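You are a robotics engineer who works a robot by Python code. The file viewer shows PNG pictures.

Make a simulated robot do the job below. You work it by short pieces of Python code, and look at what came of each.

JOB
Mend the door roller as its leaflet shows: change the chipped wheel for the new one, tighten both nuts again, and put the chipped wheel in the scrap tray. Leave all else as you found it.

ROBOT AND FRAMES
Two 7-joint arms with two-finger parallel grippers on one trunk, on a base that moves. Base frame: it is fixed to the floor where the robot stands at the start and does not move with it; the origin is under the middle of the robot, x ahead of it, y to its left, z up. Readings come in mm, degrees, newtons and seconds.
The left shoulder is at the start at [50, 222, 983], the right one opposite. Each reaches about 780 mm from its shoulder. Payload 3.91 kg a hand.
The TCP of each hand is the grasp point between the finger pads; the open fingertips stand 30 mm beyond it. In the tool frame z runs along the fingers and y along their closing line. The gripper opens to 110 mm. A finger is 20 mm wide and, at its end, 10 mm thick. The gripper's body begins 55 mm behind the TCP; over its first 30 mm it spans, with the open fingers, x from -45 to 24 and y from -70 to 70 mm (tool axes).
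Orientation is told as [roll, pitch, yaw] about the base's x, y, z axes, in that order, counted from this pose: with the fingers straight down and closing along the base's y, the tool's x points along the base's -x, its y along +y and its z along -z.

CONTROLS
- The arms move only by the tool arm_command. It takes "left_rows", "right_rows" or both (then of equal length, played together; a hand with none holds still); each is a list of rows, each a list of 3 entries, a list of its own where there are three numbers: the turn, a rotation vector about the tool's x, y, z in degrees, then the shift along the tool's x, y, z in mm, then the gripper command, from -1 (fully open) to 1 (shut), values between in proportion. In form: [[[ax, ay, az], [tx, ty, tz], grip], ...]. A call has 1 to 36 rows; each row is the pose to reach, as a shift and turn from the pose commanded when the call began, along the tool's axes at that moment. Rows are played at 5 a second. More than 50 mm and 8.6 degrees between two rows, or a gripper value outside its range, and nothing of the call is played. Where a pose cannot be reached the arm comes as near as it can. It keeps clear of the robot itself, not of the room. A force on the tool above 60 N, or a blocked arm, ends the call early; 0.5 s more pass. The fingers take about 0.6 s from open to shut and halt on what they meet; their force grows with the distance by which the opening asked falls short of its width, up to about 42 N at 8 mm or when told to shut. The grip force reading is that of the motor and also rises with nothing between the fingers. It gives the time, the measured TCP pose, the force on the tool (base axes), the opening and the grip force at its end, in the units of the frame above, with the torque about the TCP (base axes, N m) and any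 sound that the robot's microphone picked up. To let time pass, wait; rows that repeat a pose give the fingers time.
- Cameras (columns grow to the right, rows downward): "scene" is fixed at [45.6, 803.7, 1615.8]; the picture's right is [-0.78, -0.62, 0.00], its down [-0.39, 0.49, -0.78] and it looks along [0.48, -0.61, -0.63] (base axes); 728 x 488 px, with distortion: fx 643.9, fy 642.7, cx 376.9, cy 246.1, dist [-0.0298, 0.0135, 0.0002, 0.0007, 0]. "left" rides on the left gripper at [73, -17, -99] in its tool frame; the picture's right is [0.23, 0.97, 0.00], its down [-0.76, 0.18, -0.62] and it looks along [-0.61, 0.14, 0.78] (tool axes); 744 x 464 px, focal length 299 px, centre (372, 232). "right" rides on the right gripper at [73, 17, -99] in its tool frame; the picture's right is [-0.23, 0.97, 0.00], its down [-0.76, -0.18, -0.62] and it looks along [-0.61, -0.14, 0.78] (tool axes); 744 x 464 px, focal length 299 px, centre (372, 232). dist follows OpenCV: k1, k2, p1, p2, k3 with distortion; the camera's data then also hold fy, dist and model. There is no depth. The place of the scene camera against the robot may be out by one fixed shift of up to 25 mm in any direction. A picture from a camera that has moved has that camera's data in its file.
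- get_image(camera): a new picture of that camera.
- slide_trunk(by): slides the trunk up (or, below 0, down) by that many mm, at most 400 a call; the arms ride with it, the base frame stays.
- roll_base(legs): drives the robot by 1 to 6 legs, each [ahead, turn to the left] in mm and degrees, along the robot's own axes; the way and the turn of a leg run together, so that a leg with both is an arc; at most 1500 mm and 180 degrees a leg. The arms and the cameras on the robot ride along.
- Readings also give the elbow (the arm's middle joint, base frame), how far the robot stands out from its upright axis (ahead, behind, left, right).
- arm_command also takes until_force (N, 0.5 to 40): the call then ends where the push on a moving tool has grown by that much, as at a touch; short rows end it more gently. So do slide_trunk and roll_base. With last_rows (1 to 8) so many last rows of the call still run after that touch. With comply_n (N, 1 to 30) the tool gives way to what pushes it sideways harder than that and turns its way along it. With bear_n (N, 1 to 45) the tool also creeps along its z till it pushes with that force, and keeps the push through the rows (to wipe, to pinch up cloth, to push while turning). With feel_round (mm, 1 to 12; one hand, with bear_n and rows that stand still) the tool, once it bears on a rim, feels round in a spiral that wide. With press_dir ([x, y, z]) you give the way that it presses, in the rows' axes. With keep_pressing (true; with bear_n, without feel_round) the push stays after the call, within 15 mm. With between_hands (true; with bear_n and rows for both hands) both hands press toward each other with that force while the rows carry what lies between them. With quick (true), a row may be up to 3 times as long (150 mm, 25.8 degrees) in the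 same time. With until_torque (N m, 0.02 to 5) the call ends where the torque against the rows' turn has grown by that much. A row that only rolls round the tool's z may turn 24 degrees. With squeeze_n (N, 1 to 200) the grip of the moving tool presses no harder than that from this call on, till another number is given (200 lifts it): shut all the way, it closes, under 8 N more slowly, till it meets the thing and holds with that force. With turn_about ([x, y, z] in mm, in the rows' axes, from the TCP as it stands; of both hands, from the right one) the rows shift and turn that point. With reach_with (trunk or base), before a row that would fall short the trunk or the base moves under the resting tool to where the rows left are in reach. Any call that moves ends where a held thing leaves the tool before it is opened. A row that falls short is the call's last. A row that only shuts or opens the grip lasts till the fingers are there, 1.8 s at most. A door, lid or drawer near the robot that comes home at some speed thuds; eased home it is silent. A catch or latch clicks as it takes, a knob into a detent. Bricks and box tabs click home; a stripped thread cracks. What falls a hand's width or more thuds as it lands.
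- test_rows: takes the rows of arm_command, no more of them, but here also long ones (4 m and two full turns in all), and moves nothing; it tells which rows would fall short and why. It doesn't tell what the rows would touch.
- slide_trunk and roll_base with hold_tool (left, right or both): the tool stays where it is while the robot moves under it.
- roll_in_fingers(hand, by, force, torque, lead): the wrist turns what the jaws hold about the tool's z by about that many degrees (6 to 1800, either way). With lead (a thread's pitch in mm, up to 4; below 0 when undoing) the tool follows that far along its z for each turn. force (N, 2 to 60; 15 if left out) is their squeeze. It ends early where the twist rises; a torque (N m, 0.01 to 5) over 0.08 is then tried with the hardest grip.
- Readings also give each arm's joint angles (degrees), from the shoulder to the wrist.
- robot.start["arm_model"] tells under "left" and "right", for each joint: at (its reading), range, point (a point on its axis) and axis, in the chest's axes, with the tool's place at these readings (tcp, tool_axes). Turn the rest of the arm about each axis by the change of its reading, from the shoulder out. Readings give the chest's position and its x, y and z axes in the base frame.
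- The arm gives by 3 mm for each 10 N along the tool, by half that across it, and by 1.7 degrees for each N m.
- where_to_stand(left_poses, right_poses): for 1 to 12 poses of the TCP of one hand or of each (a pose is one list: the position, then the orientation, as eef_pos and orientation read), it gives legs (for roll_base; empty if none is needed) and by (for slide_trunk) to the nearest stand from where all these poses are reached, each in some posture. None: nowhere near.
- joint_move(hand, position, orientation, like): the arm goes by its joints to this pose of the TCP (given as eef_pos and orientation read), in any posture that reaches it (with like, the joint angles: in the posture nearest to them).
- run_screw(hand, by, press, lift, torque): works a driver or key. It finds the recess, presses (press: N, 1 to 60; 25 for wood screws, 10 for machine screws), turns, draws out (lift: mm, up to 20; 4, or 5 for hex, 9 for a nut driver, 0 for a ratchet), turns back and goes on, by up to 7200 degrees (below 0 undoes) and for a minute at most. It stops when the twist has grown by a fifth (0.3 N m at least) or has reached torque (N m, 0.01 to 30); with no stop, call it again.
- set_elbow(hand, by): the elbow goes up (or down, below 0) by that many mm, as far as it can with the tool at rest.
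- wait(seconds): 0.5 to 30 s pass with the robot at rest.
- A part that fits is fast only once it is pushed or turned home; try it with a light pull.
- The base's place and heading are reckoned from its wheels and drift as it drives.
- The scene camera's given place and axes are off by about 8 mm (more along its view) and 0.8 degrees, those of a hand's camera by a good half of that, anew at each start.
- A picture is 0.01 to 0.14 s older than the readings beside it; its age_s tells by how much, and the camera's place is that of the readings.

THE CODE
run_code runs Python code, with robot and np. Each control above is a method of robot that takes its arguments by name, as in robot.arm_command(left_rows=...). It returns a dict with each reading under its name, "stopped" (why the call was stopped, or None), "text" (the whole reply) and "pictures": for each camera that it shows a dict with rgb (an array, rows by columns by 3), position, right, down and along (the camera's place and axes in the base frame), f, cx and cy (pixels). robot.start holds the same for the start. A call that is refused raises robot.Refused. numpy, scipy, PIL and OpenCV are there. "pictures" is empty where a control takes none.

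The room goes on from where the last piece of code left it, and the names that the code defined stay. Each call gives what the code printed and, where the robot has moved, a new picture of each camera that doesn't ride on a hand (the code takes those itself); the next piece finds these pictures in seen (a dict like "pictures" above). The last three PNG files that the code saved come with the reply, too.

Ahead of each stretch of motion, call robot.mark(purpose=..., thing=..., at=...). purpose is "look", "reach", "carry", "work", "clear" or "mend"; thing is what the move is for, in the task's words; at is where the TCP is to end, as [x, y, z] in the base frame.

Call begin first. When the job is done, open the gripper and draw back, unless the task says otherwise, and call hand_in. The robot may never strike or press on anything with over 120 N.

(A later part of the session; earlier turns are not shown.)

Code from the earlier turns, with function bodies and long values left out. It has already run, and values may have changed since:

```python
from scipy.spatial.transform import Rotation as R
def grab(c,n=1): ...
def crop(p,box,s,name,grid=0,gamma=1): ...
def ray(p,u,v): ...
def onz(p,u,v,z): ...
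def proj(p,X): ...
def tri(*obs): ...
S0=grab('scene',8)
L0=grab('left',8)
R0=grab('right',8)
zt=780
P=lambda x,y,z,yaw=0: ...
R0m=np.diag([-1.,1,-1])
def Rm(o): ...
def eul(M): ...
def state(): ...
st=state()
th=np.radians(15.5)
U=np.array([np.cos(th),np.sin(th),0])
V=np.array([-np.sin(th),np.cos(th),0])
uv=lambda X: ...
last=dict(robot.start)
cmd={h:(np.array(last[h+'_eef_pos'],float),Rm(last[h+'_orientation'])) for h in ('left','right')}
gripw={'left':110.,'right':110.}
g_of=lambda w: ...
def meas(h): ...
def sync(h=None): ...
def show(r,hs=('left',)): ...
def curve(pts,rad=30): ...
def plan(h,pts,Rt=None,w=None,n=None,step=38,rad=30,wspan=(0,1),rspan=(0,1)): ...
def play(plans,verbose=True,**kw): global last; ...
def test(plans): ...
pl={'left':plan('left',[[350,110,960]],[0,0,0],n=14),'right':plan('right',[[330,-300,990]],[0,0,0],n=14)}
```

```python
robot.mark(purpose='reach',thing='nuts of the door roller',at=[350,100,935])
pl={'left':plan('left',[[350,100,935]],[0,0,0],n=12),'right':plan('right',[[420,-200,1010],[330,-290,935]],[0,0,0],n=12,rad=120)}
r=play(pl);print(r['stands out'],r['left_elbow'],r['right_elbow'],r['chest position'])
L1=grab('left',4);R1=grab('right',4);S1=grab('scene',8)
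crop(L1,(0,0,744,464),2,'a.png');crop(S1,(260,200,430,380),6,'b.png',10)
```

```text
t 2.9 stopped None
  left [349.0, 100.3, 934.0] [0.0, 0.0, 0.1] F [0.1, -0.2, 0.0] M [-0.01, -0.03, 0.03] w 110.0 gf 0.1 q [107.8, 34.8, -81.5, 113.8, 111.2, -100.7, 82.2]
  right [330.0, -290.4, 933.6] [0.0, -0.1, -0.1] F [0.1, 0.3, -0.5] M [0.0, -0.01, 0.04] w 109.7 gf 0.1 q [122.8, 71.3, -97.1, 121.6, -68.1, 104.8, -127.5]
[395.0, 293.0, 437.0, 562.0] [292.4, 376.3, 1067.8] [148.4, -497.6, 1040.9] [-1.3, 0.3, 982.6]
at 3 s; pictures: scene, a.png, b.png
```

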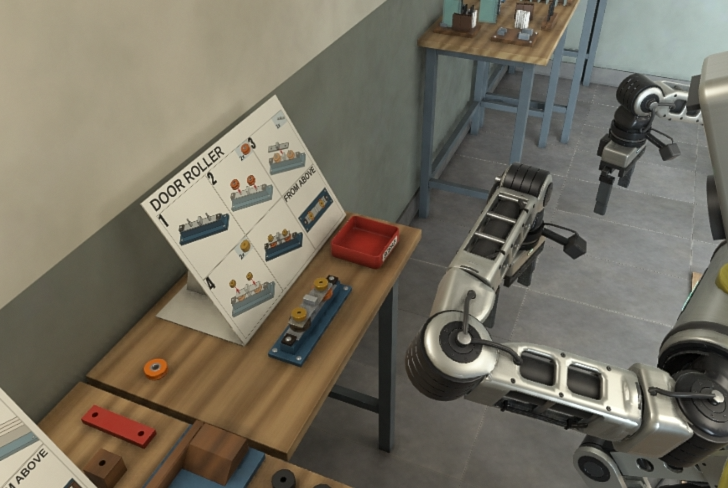

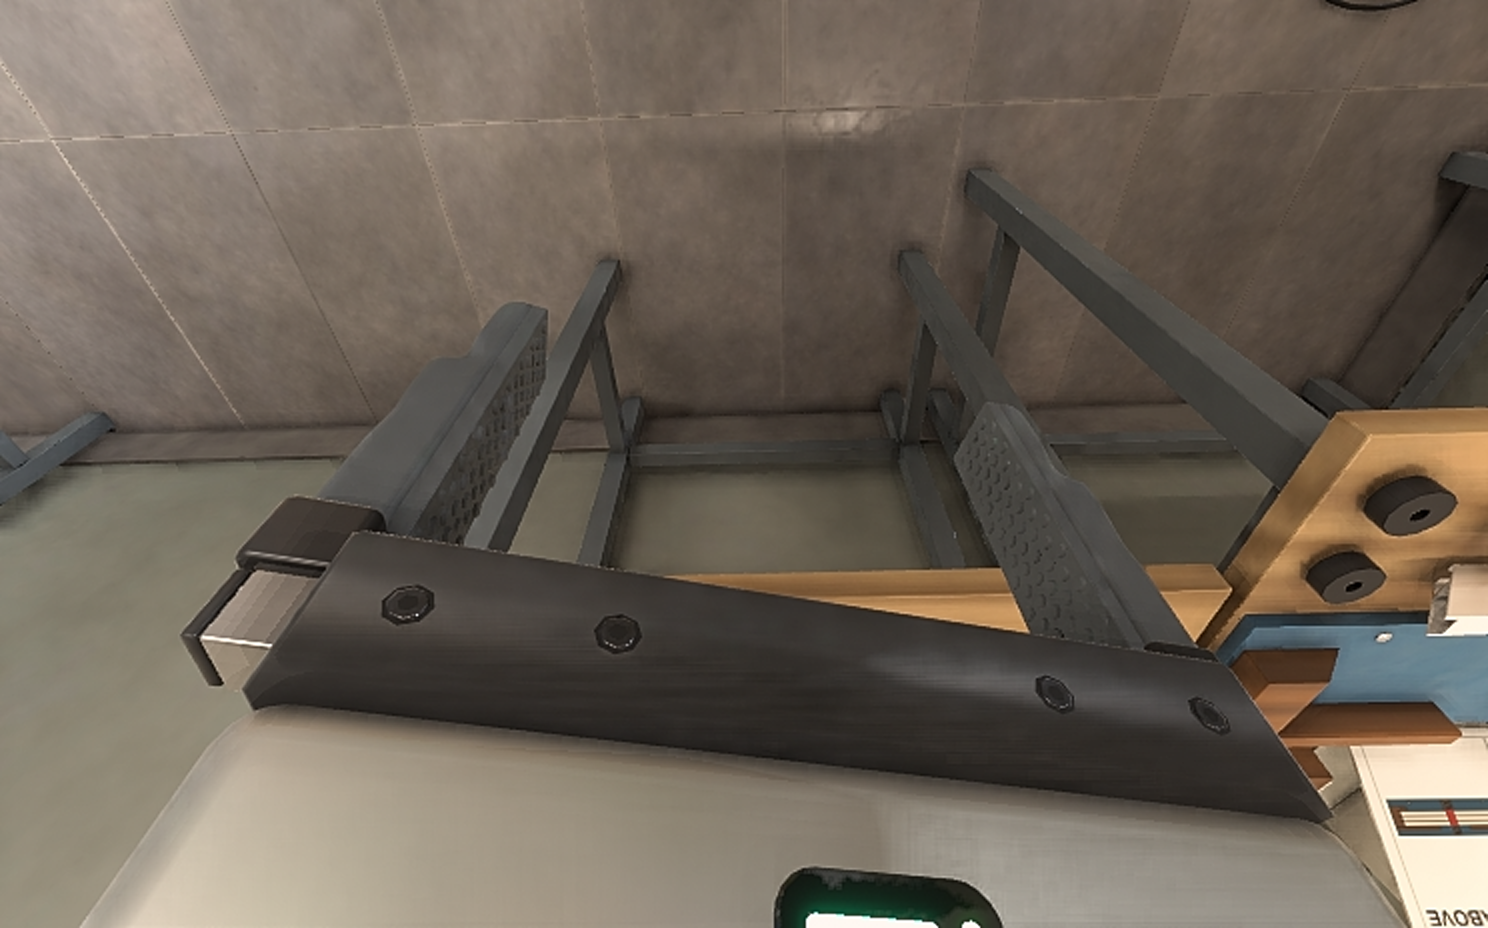

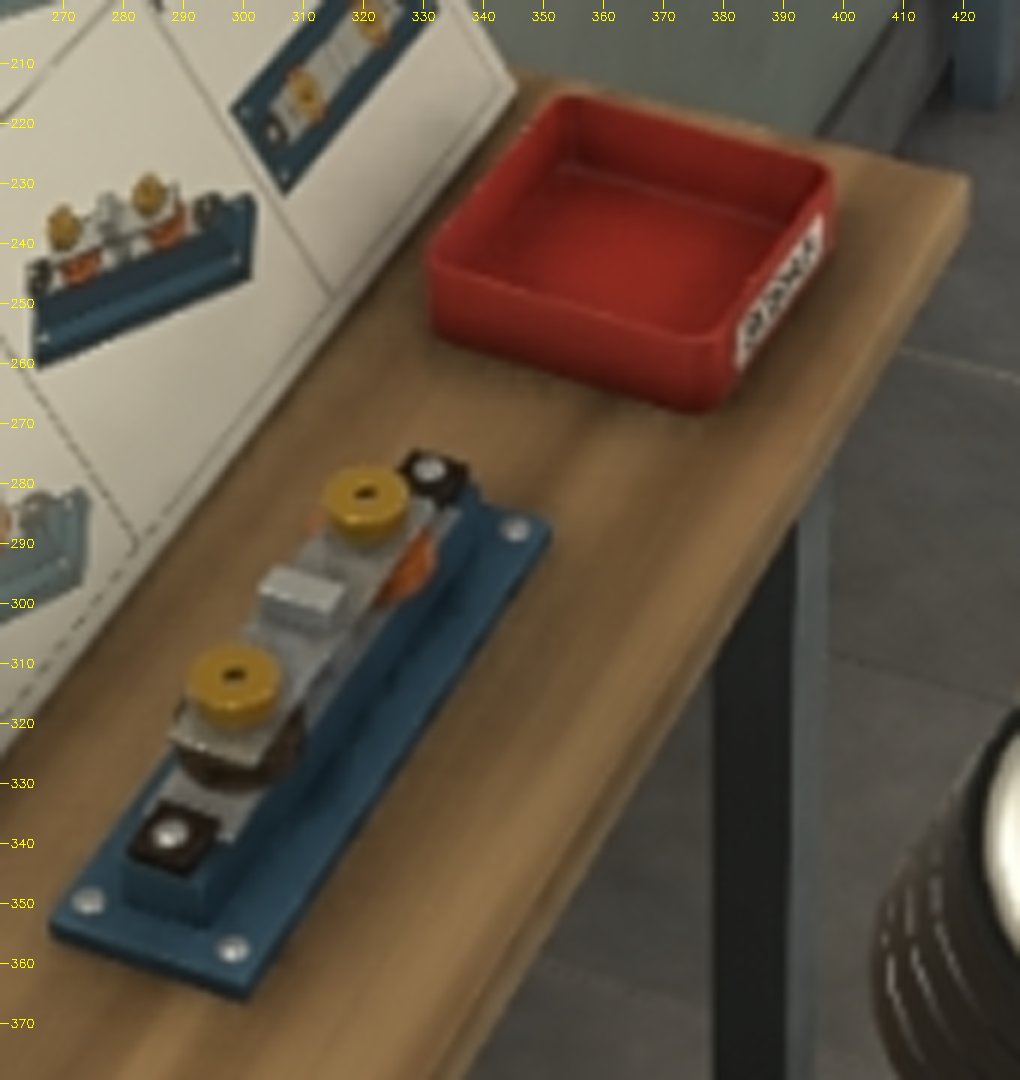

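```python
robot.mark(purpose='reach',thing='nuts of the door roller',at=[606,230,934])
r=robot.roll_base(legs=[[300,15.6]]);last=r;sync();show(r,['left','right']);print(r['robot x, y, heading'],r['chest position'])
L2=grab('left',6);R2=grab('right',6);S2=grab('scene',6)
crop(L2,(0,0,744,464),2,'a.png');crop(R2,(0,0,744,464),2,'b.png')
```

```text
t 5.0 stopped None
  left [601.2, 233.2, 934.0] [0.0, 0.0, 16.1] F [-0.4, 0.2, -0.1] M [0.01, 0.04, -0.01] w 110.0 gf 0.1 q [107.8, 34.8, -81.5, 113.8, 111.2, -100.6, 82.1]
  right [691.3, -146.4, 934.0] [0.0, 0.0, 16.1] F [0.3, -0.4, 0.0] M [-0.02, 0.02, -0.02] w 109.7 gf 0.1 q [122.8, 71.1, -97.1, 121.4, -68.1, 104.8, -127.5]
[289.6, 40.5, 16.0] [291.5, 39.9, 983.8]
at 5 s; pictures: scene, a.png, b.png
```

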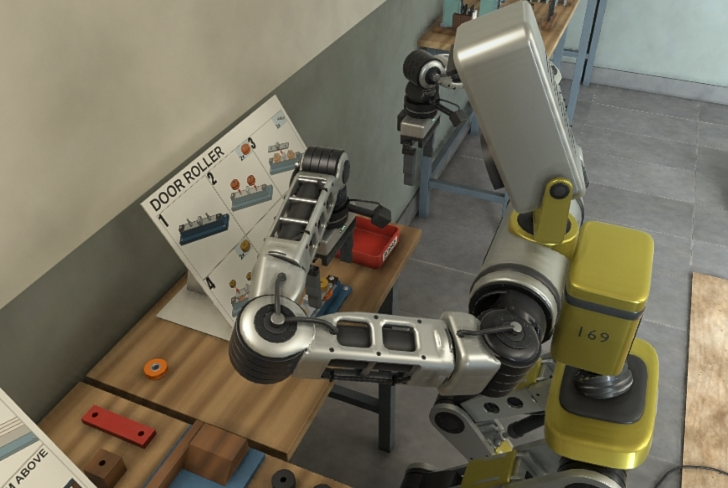

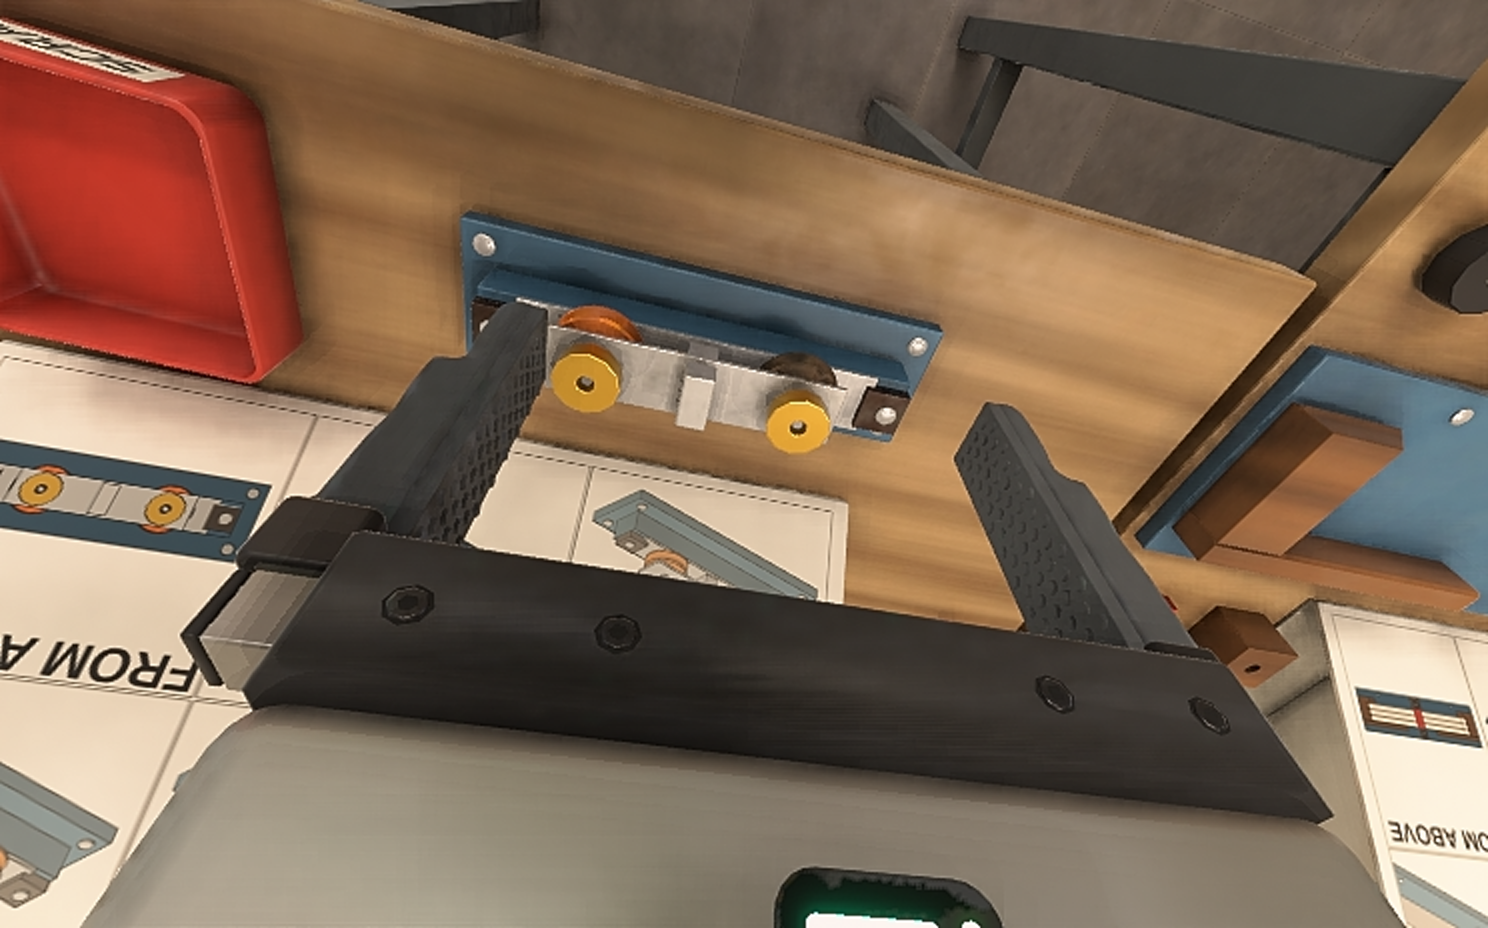

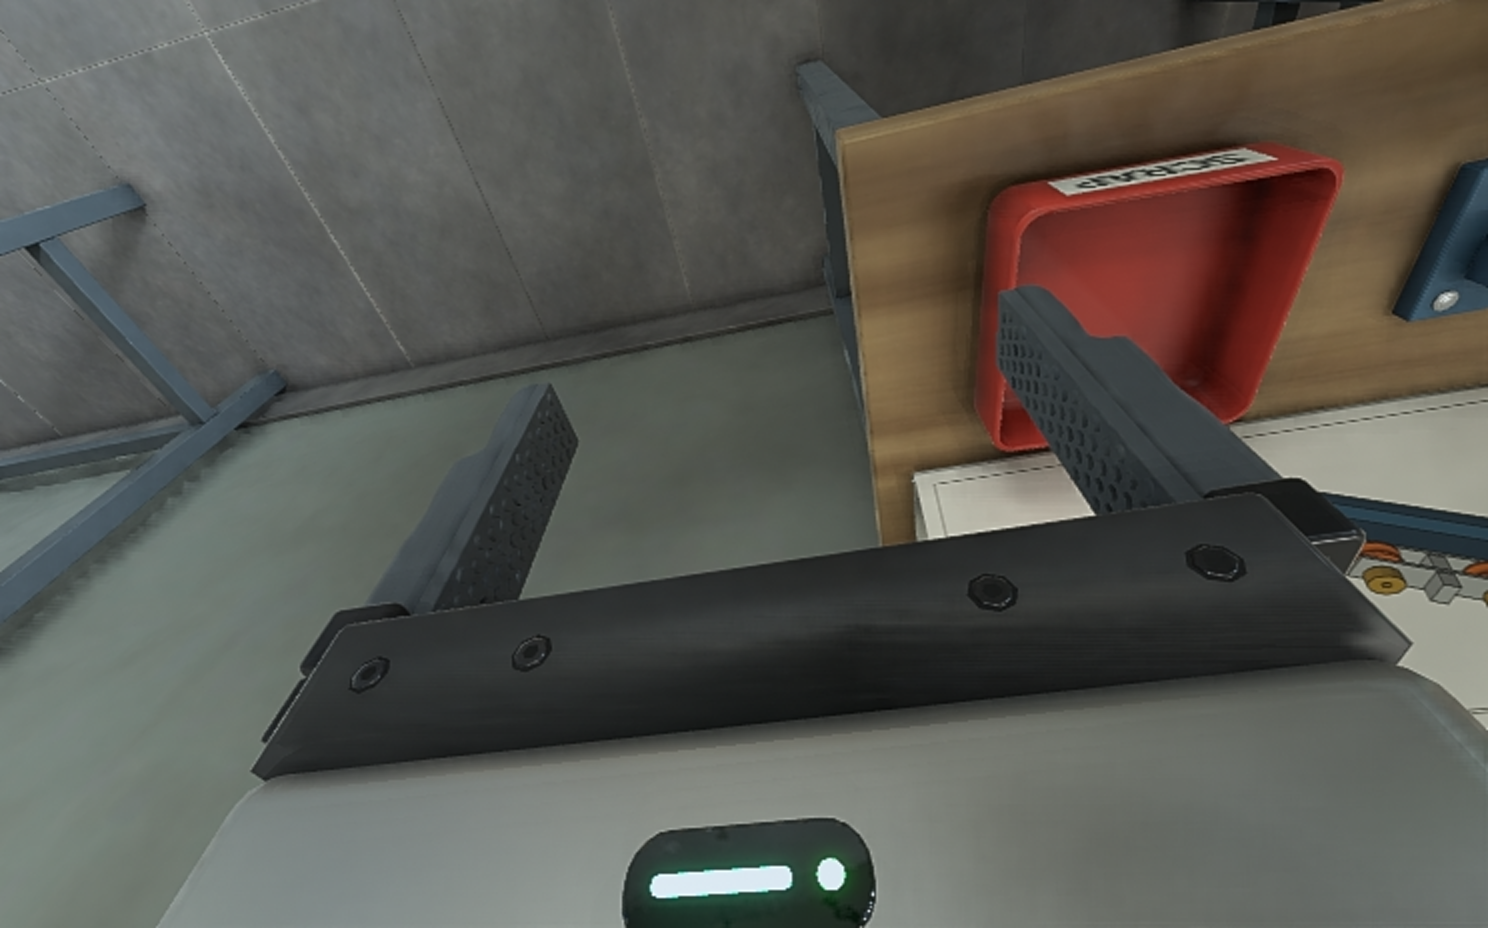

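```python
def toolcam(p,h):
    P,M=meas(h)
    return dict(position=M.T@(p['position']-P),right=M.T@p['right'],down=M.T@p['down'],along=M.T@p['along'],f=p['f'],cx=p['cx'],cy=p['cy'])
TL=toolcam(L2,'left');TR=toolcam(R2,'right');print(TL,TR)
L2['pose']=meas('left');R2['pose']=meas('right')
for T in (TL,TR):
    print([(x,y,proj(T,[x,y,30])) for y in (-55,55,-65,65) for x in (10,-10)])
crop(L2,(220,135,330,235),10,'a.png',10);crop(L2,(440,170,550,270),10,'b.png',10);crop(L2,(330,155,470,240),10,'c.png',10)
```

```text
{'position': array([ 73.92, -17.38, -99.4 ]), 'right': array([ 0.23,  0.97, -0.  ]), 'down': array([-0.76,  0.18, -0.62]), 'along': array([-0.61,  0.14,  0.78]), 'f': 299.3, 'cx': 372.0, 'cy': 232.0} {'position': array([  73.88,   18.1 , -100.  ]), 'right': array([-0.23,  0.97,  0.  ]), 'down': array([-0.76, -0.18, -0.62]), 'along': array([-0.61, -0.14,  0.78]), 'f': 299.3, 'cx': 372.0, 'cy': 232.0}
[(10, -55, array([258.29, 146.57])), (-10, -55, array([258.4, 184.7])), (10, 55, array([483.4 , 194.35])), (-10, 55, array([466.71, 225.27])), (10, -65, array([235.22, 141.67])), (-10, -65, array([237.26, 180.58])), (10, 65, array([501.58, 198.21])), (-10, 65, array([483.69, 228.57]))]
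[(10, -55, array([259.82, 193.55])), (-10, -55, array([276.58, 224.37])), (10, 55, array([483.93, 145.51])), (-10, 55, array([484.  , 183.57])), (10, -65, array([241.74, 197.43])), (-10, -65, array([259.69, 227.69])), (10, 65, array([506.91, 140.58])), (-10, 65, array([505.07, 179.42]))]
at 5 s; pictures: a.png, b.png, c.png
```

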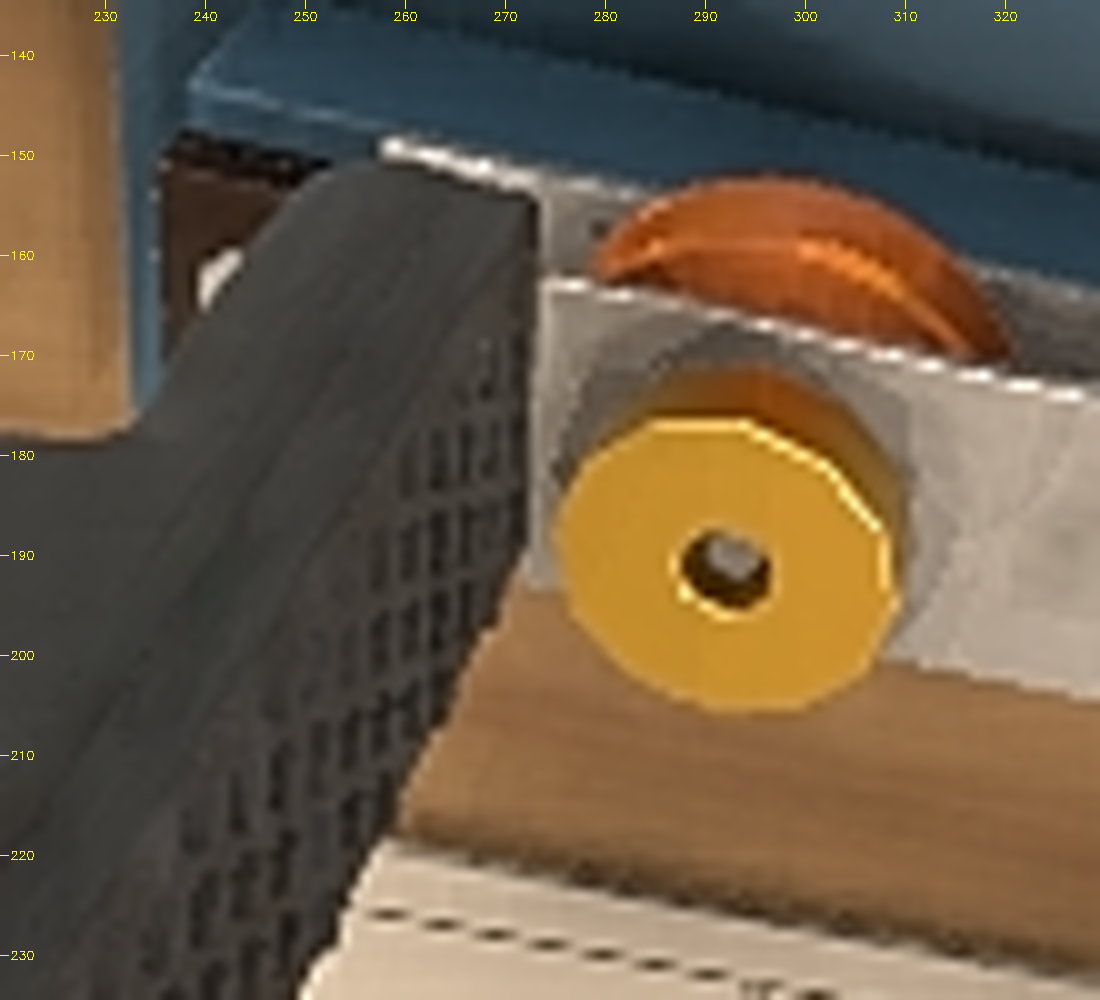

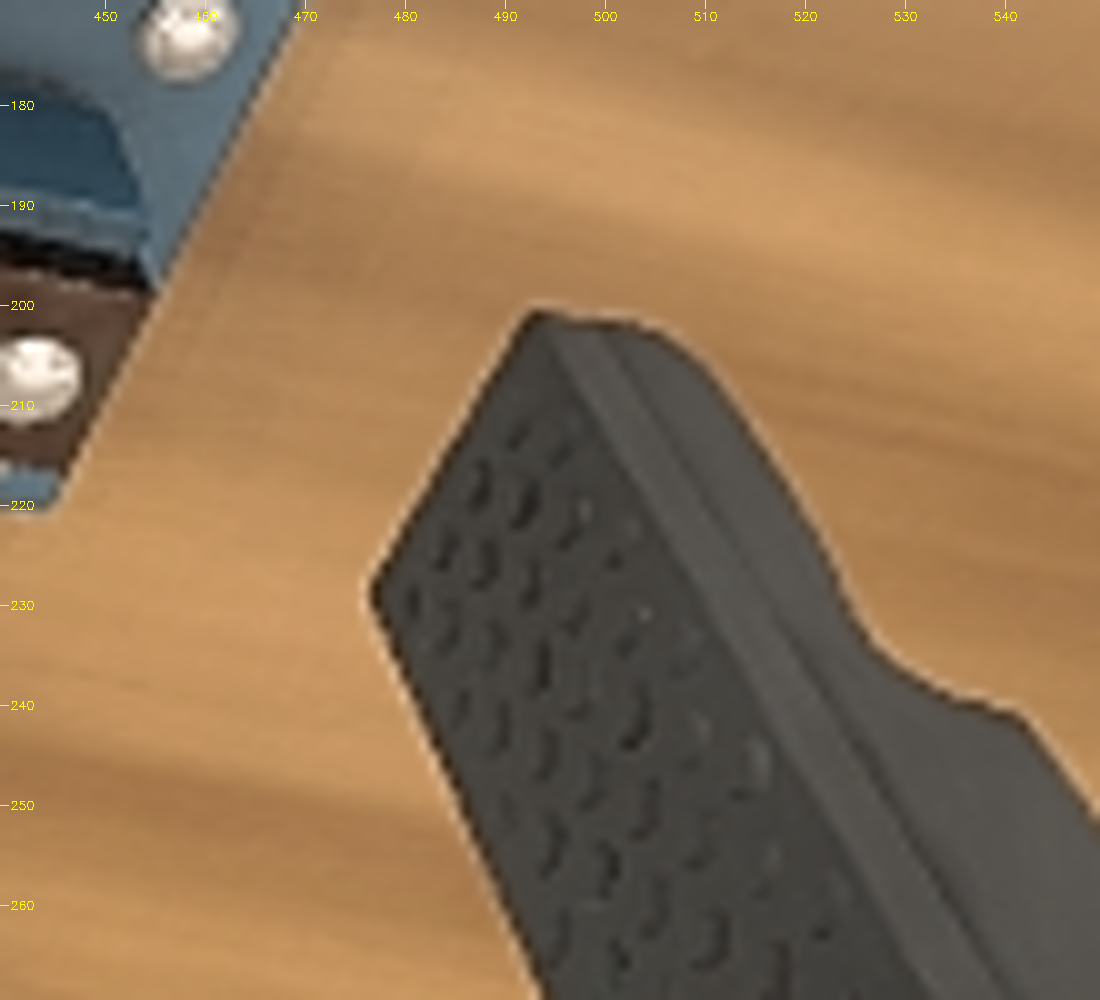

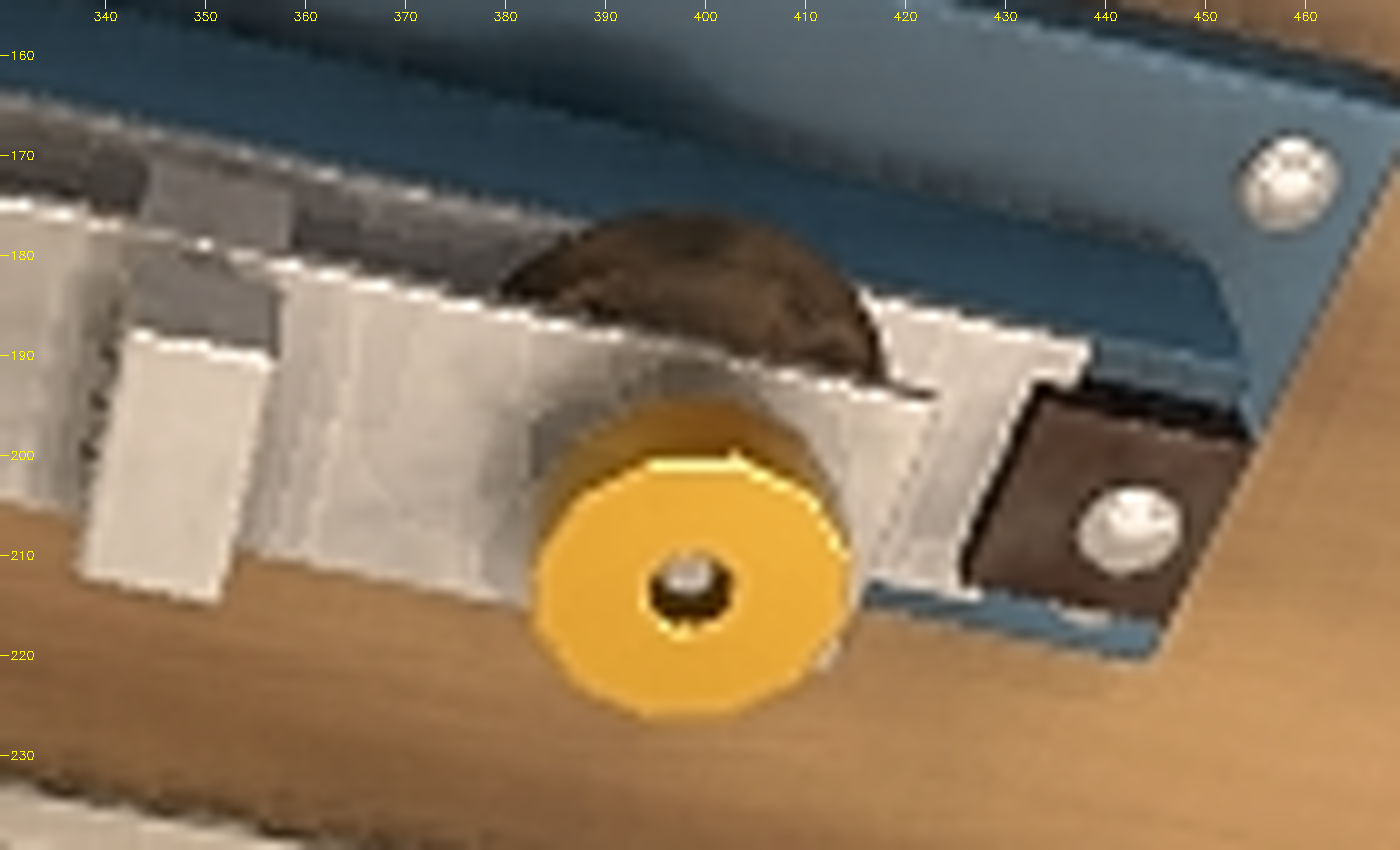

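```python
from scipy.optimize import least_squares
def camfix(p,h,x):
    # x: shift (tool axes) and small turn (tool axes) of the real camera against the given one
    P,M=p['pose'];dR=M@R.from_rotvec(x[3:6],degrees=True).as_matrix()@M.T
    q={k:p[k] for k in ('f','cx','cy','rgb') if k in p}
    q['position']=p['position']+M@x[:3]
    for k in ('right','down','along'): q[k]=dR@p[k]
    return q
def pj(p,X):
    X=np.array(X,float)-p['position'];z=X@p['along']
    return np.stack([p['cx']+p['f']*(X@p['right'])/z,p['cy']+p['f']*(X@p['down'])/z],-1)
fingL=[(L2,1,-55,273.4,154.3),(L2,-1,-55,272.3,189.3),(L2,1,55,492.8,200.2),(L2,-1,55,475.8,229)]
def res(x):
    out=list(x[:3]/4)+list(x[3:6]/0.45)+[(x[6]-9.5)/1]
    for p,sx,y,u,v in fingL:
        P,M=p['pose'];out+=list((pj(camfix(p,'left',x),P+M@[sx*x[6],y,30])-[u,v])/0.5)
    return out
s=least_squares(res,np.r_[np.zeros(6),10]);print(s.x,s.fun);xL=s.x[:6]
c=camfix(L2,'left',xL)
for z in (838,842,846):
    a=onz(c,398.6,213.4,z);b=onz(c,292.2,191.4,z);print(z,a,b,np.linalg.norm(a-b),np.degrees(np.arctan2(-(a-b)[0],(a-b)[1])),np.linalg.norm(onz(c,382.7,213,z)-onz(c,414.6,212.5,z)))
print(tri((c,398.6,213.4),(S1,298.7,312)),tri((c,292.2,191.4),(S1,320.5,281.8)))
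L0['pose']=(np.array(robot.start['left_eef_pos']),Rm(robot.start['left_orientation']))
print(tri((c,458.4,172.8),(camfix(L0,'left',xL),306.3,260.3)))
crop(R2,(230,170,330,250),12,'a.png',10);crop(R2,(470,130,570,210),12,'b.png',10)
```

```text
[ 2.22 -6.06 -0.82  0.15 -0.03  0.07  9.59] [ 0.55 -1.51 -0.2   0.33 -0.06  0.15  0.09 -0.13 -0.34  0.06  0.25 -0.61
  0.06  0.65  0.02]
838 [643.96 274.36 838.  ] [666.15 193.34 838.  ] 84.00902345915684 15.318285860638083 25.372919725984865
842 [641.73 272.63 842.  ] [663.47 193.26 842.  ] 82.2964426180566 15.318285860638051 24.85567557272293
846 [639.5 270.9 846. ] [660.78 193.18 846.  ] 80.58386177695638 15.318285860638099 24.338431419460893
(array([640.44, 273.48, 836.75]), [3.7, 3.7]) (array([663.03, 192.91, 836.45]), [3.5, 3.5])
(array([606.94, 318.45, 789.61]), [0.0, 0.0])
at 5 s; pictures: a.png, b.png
```

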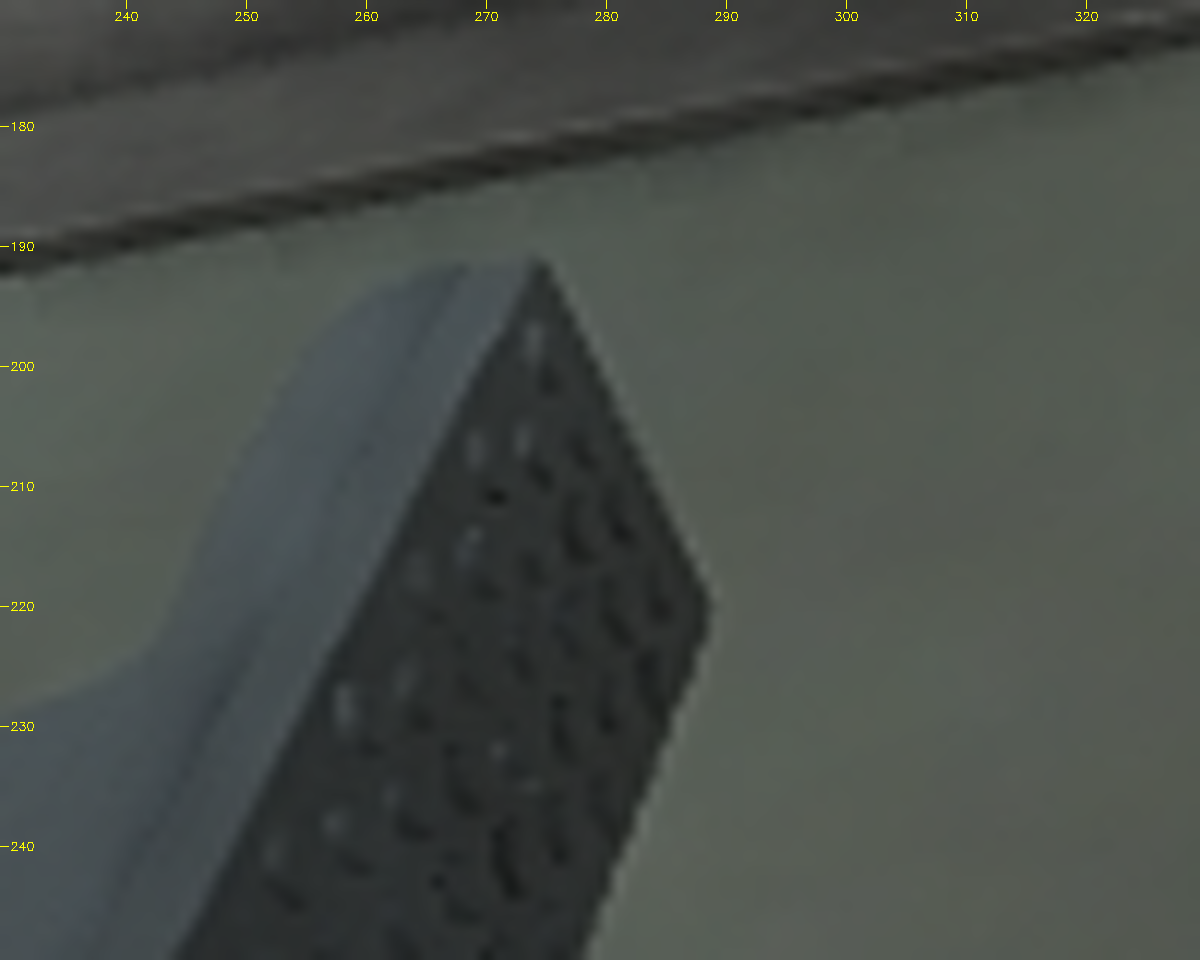

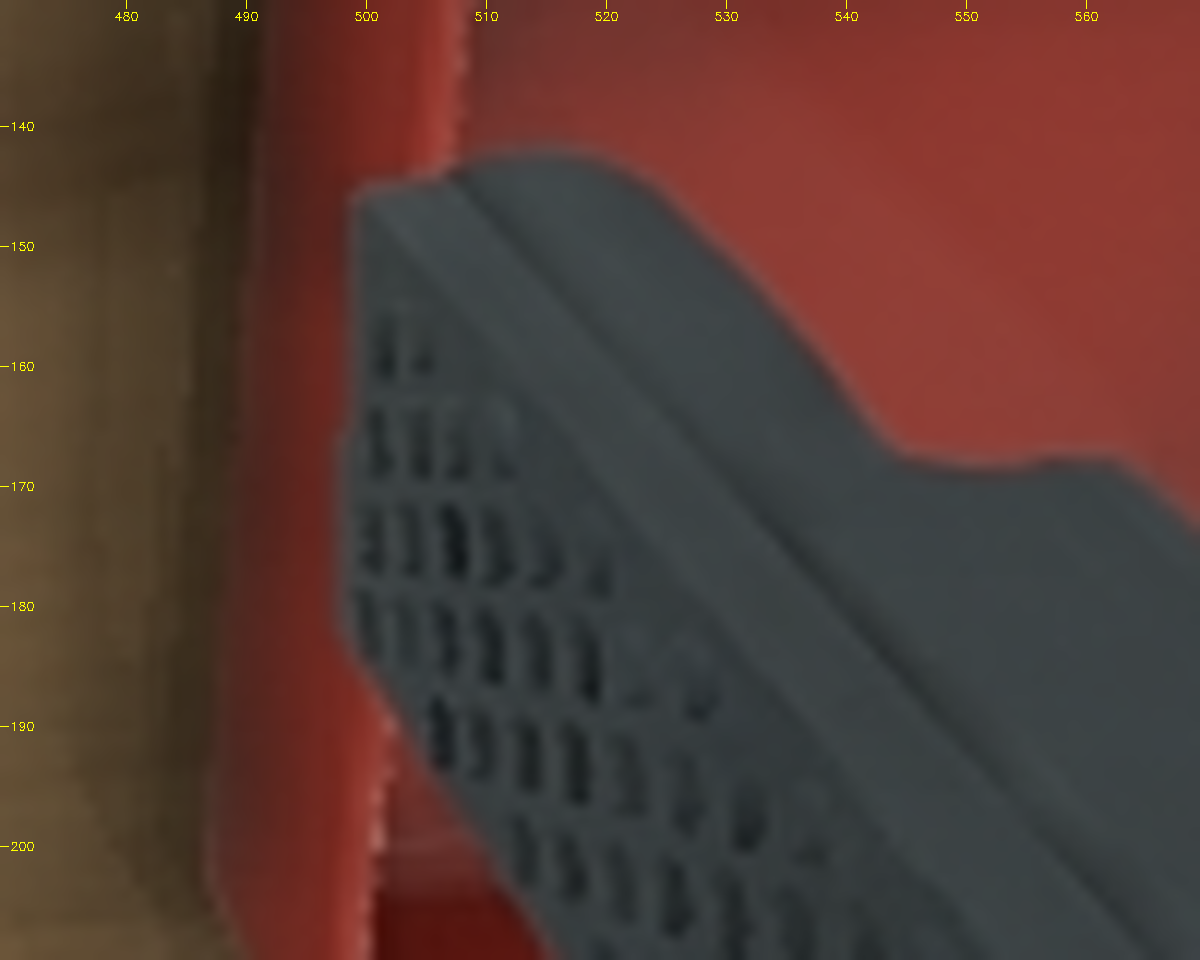

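```python
YAW=15.4
def snap(h,n=6):
    p=grab(h,n);p['pose']=meas(h);p['w']=last[h+'_gripper_width'];return p
robot.mark(purpose='reach',thing='left nut',at=[641.7,272.6,888])
r=play({'left':plan('left',[[641.7,272.6,915],[641.7,272.6,888]],[0,0,YAW],w=44,n=7)})
L3=snap('left')
crop(L3,(0,0,744,464),2,'a.png');crop(L3,(320,150,460,250),10,'b.png',10);crop(L3,(180,120,320,220),10,'c.png',10)
```

```text
t 6.8 stopped None
  left [643.3, 271.6, 887.7] [-0.1, 0.2, 15.4] F [0.2, 0.2, 0.2] M [0.03, -0.02, -0.01] w 44.0 gf 0.1 q [101.1, 38.1, -84.9, 108.2, 102.4, -98.4, 70.7]
at 7 s; pictures: scene, a.png, b.png, c.png
```

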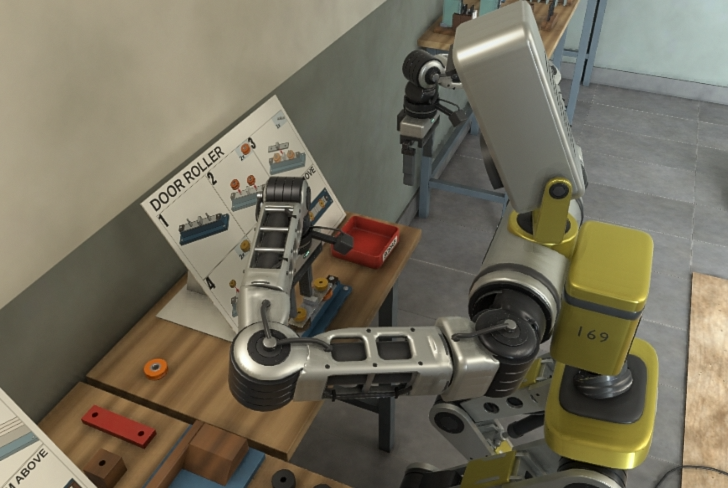

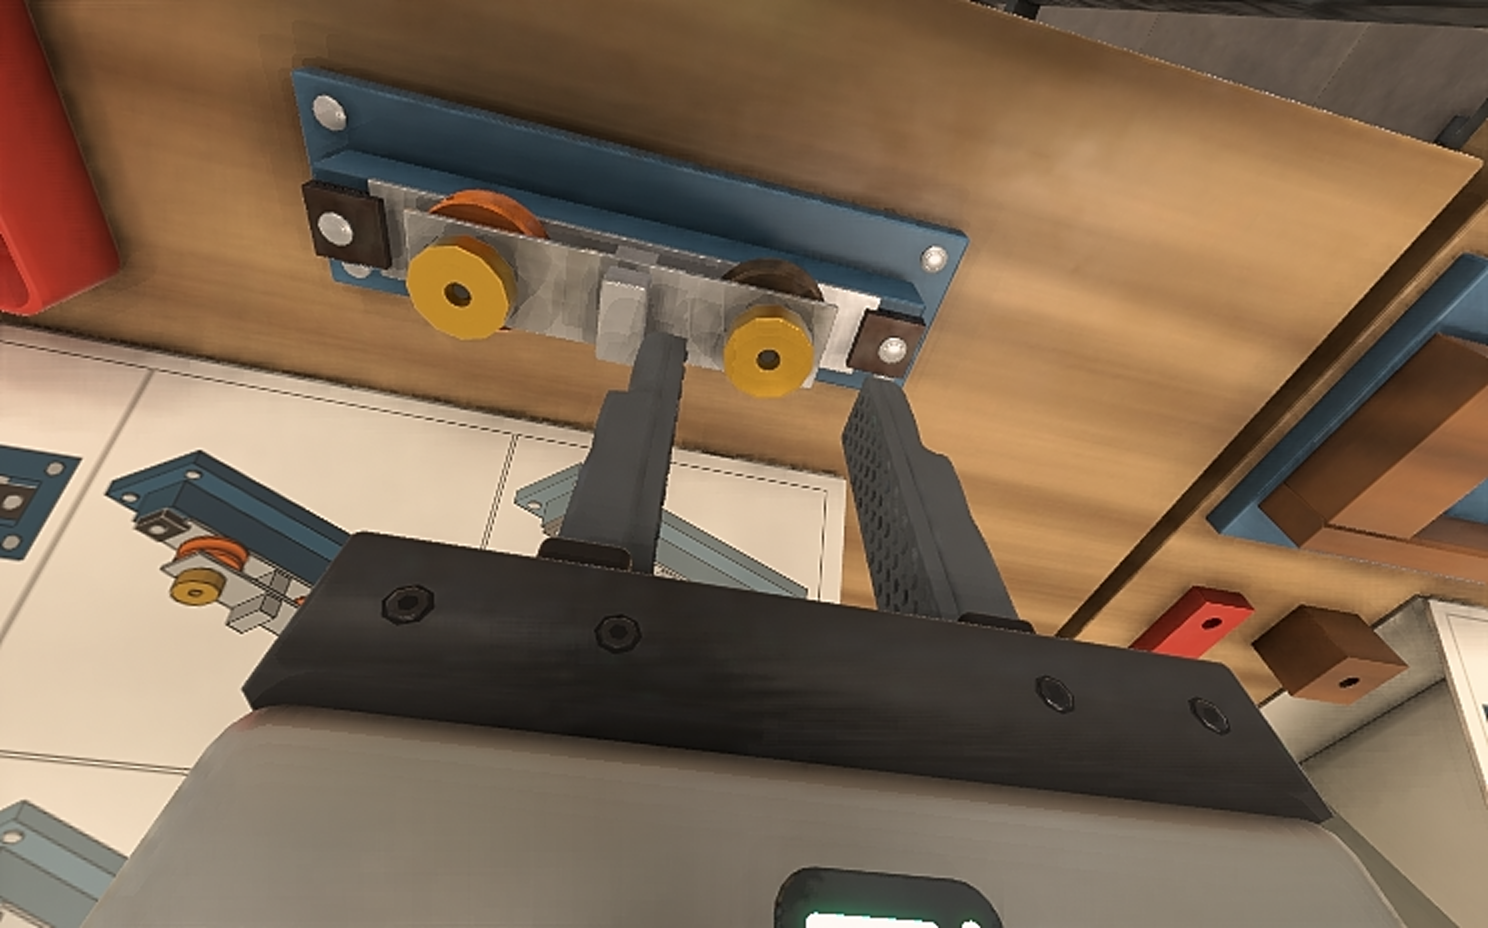

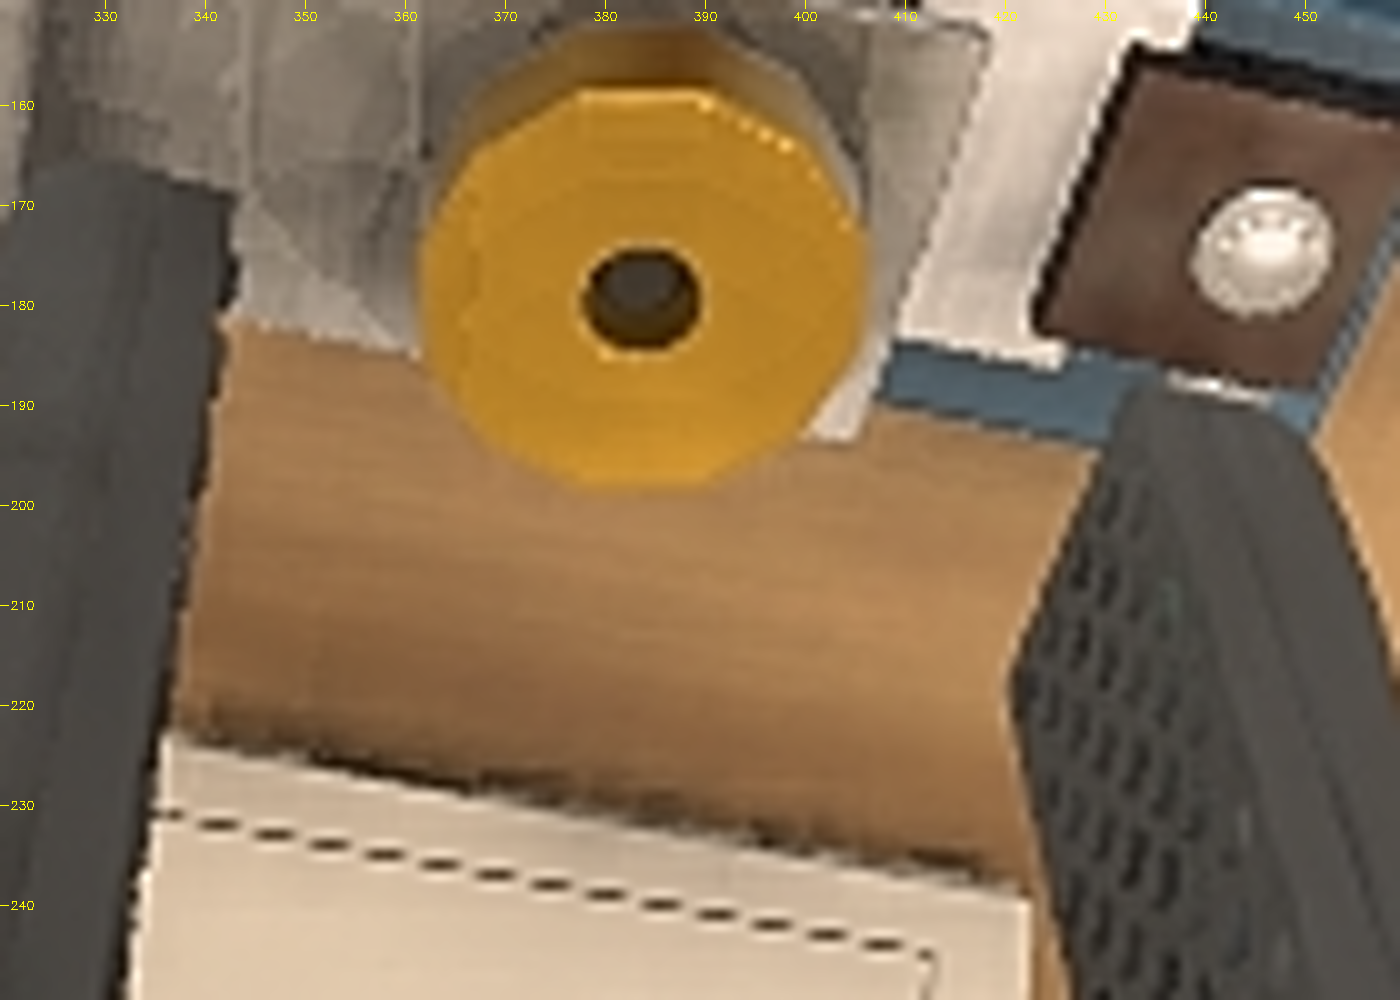

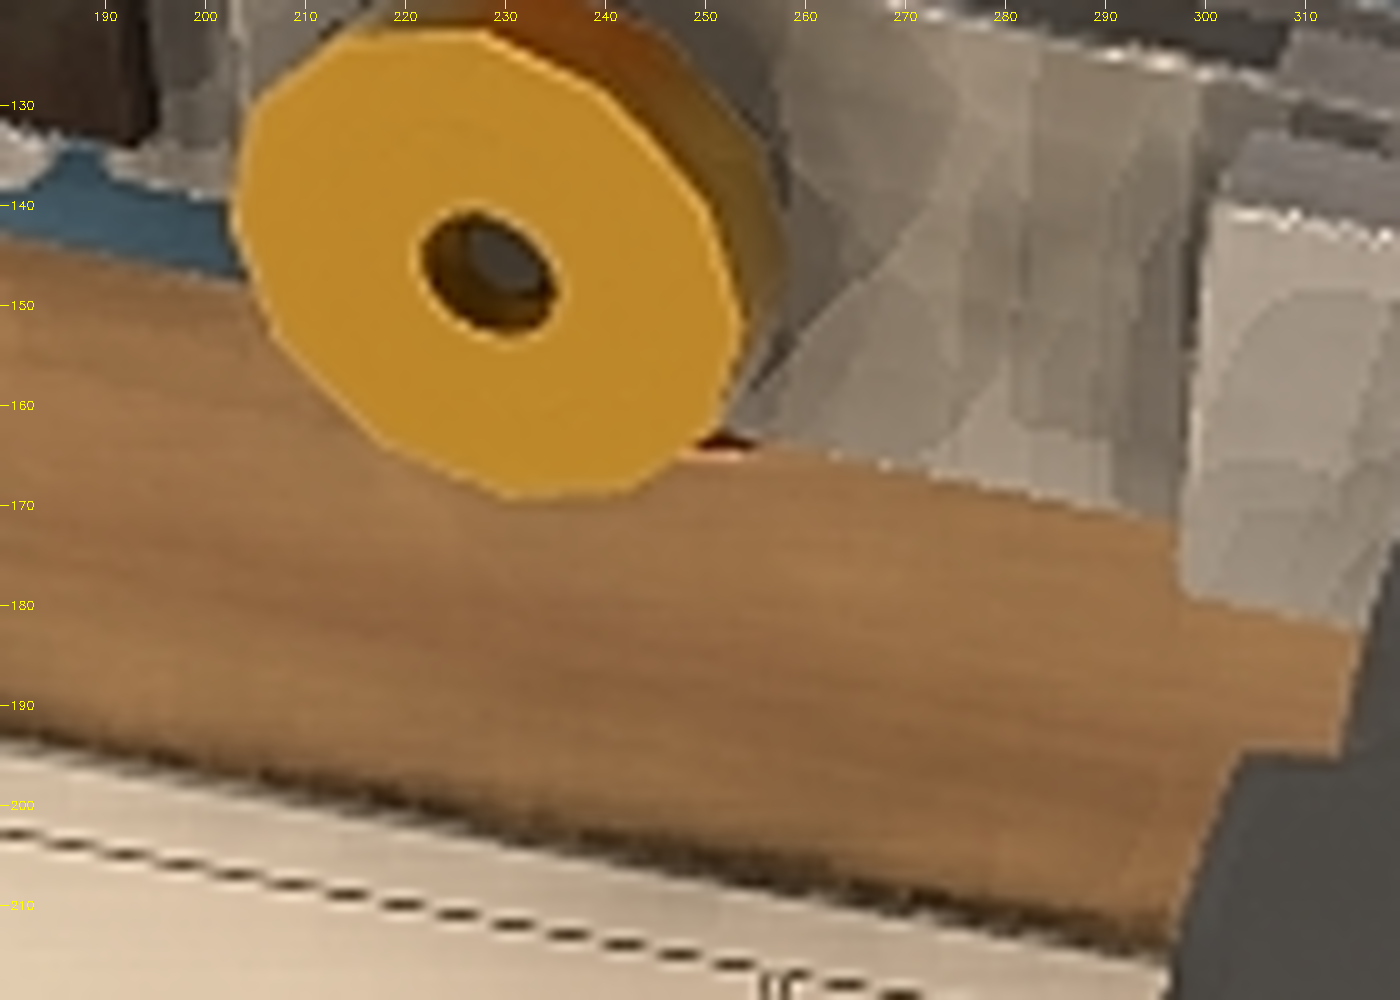

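```python
print(toolcam(L3,'left'))
Tl=np.array([TL['right'],TL['down'],TL['along']]).T
def tcp_from_cam(p,h='left'):
    T={'left':TL,'right':TR}[h]
    A=np.array([T['right'],T['down'],T['along']]).T;B=np.array([p['right'],p['down'],p['along']]).T
    M=B@np.linalg.inv(A);return p['position']-M@np.array([73.3,-17.4 if h=='left' else 17.4,-99.4]),eul(M)
for p in (L0,L1,L2,L3): print(tcp_from_cam(p),p['position'],p.get('pose',[0])[0])
for p in (R0,R1,R2): print(tcp_from_cam(p,'right'),p['position'])
c2=camfix(L2,'left',xL);c3=camfix(L3,'left',xL)
obs={'nutL':[(398.6,213.4),(383.7,179.4)],'nutR':[(292.2,191.4),(228.3,146.9)],'clampL':[(442.6,207.4),(445.8,174.6)],'bsL':[(458.4,172.8),(466.3,129)],'bsR':[(241.7,121.8),(164.5,56.5)],'leaf':[(423.5,251.3),(422.4,239.7)],'tabfar':[(337.3,211.9),(297.4,179)],'plateL':[(422.5,194.3),(418.5,152.7)],'tcorner':[(657.5,141),(741,79.5)]}
for k,(a,b) in obs.items(): print(k,tri((c2,*a),(c3,*b)))
P,M=L3['pose'];print([pj(c3,P+M@[sx*9.6,y,30]) for y in (-22,22) for sx in (1,-1)])
```

```text
{'position': array([ 74.63, -14.15, -99.72]), 'right': array([ 0.23,  0.97, -0.  ]), 'down': array([-0.76,  0.18, -0.62]), 'along': array([-0.61,  0.14,  0.78]), 'f': 299.3, 'cx': 372.0, 'cy': 232.0}
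(array([420.19, 362.68, 949.68]), array([-0.01, -0.06,  0.08])) [ 346.8  345.2 1049. ] [422.1 362.3 949.1]
(array([349.14,  99.08, 933.99]), array([0.  , 0.01, 0.13])) [ 275.9   81.5 1033.4] 0
(array([600.6 , 233.04, 934.  ]), array([ 0. ,  0. , 16.1])) [ 535.   196.  1033.4] [601.2 233.2 934. ]
(array([641.27, 274.3 , 888.06]), array([-0.09,  0.17, 15.3 ])) [575.4 238.4 987.7] [643.3 271.6 887.7]
(array([ 431.15,  -22.33, 1055.72]), array([-0.02, -0.01,  0.09])) [ 357.8   -5.  1155.1]
(array([ 329.63, -289.94,  933.55]), array([-0.06,  0.06,  0.12])) [ 256.4 -272.6 1033. ]
(array([ 690.55, -145.89,  934.6 ]), array([ 0. ,  0. , 16.1])) [ 615.3 -149.5 1034. ]
nutL (array([646.45, 277.1 , 832.43]), [0.7, 0.7])
nutR (array([668.84, 193.5 , 833.32]), [0.4, 0.4])
clampL (array([632.29, 315.35, 814.68]), [0.7, 0.7])
bsL (array([607.04, 319.63, 788.37]), [0.6, 0.6])
bsR (array([660.12, 134.89, 782.01]), [0.3, 0.3])
leaf (array([711.22, 357.56, 772.79]), [0.8, 0.8])
tabfar (array([671.99, 232.99, 829.24]), [0.4, 0.4])
plateL (array([626.24, 288.81, 822.39]), [1.0, 1.0])
tcorner (array([500.98, 455.94, 779.55]), [0.3, 0.3])
[array([337.34, 168.47]), array([331.61, 201.64]), array([425.  , 186.72]), array([413.12, 217.32])]
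at 7 s; pictures: none, as the robot has not moved
```

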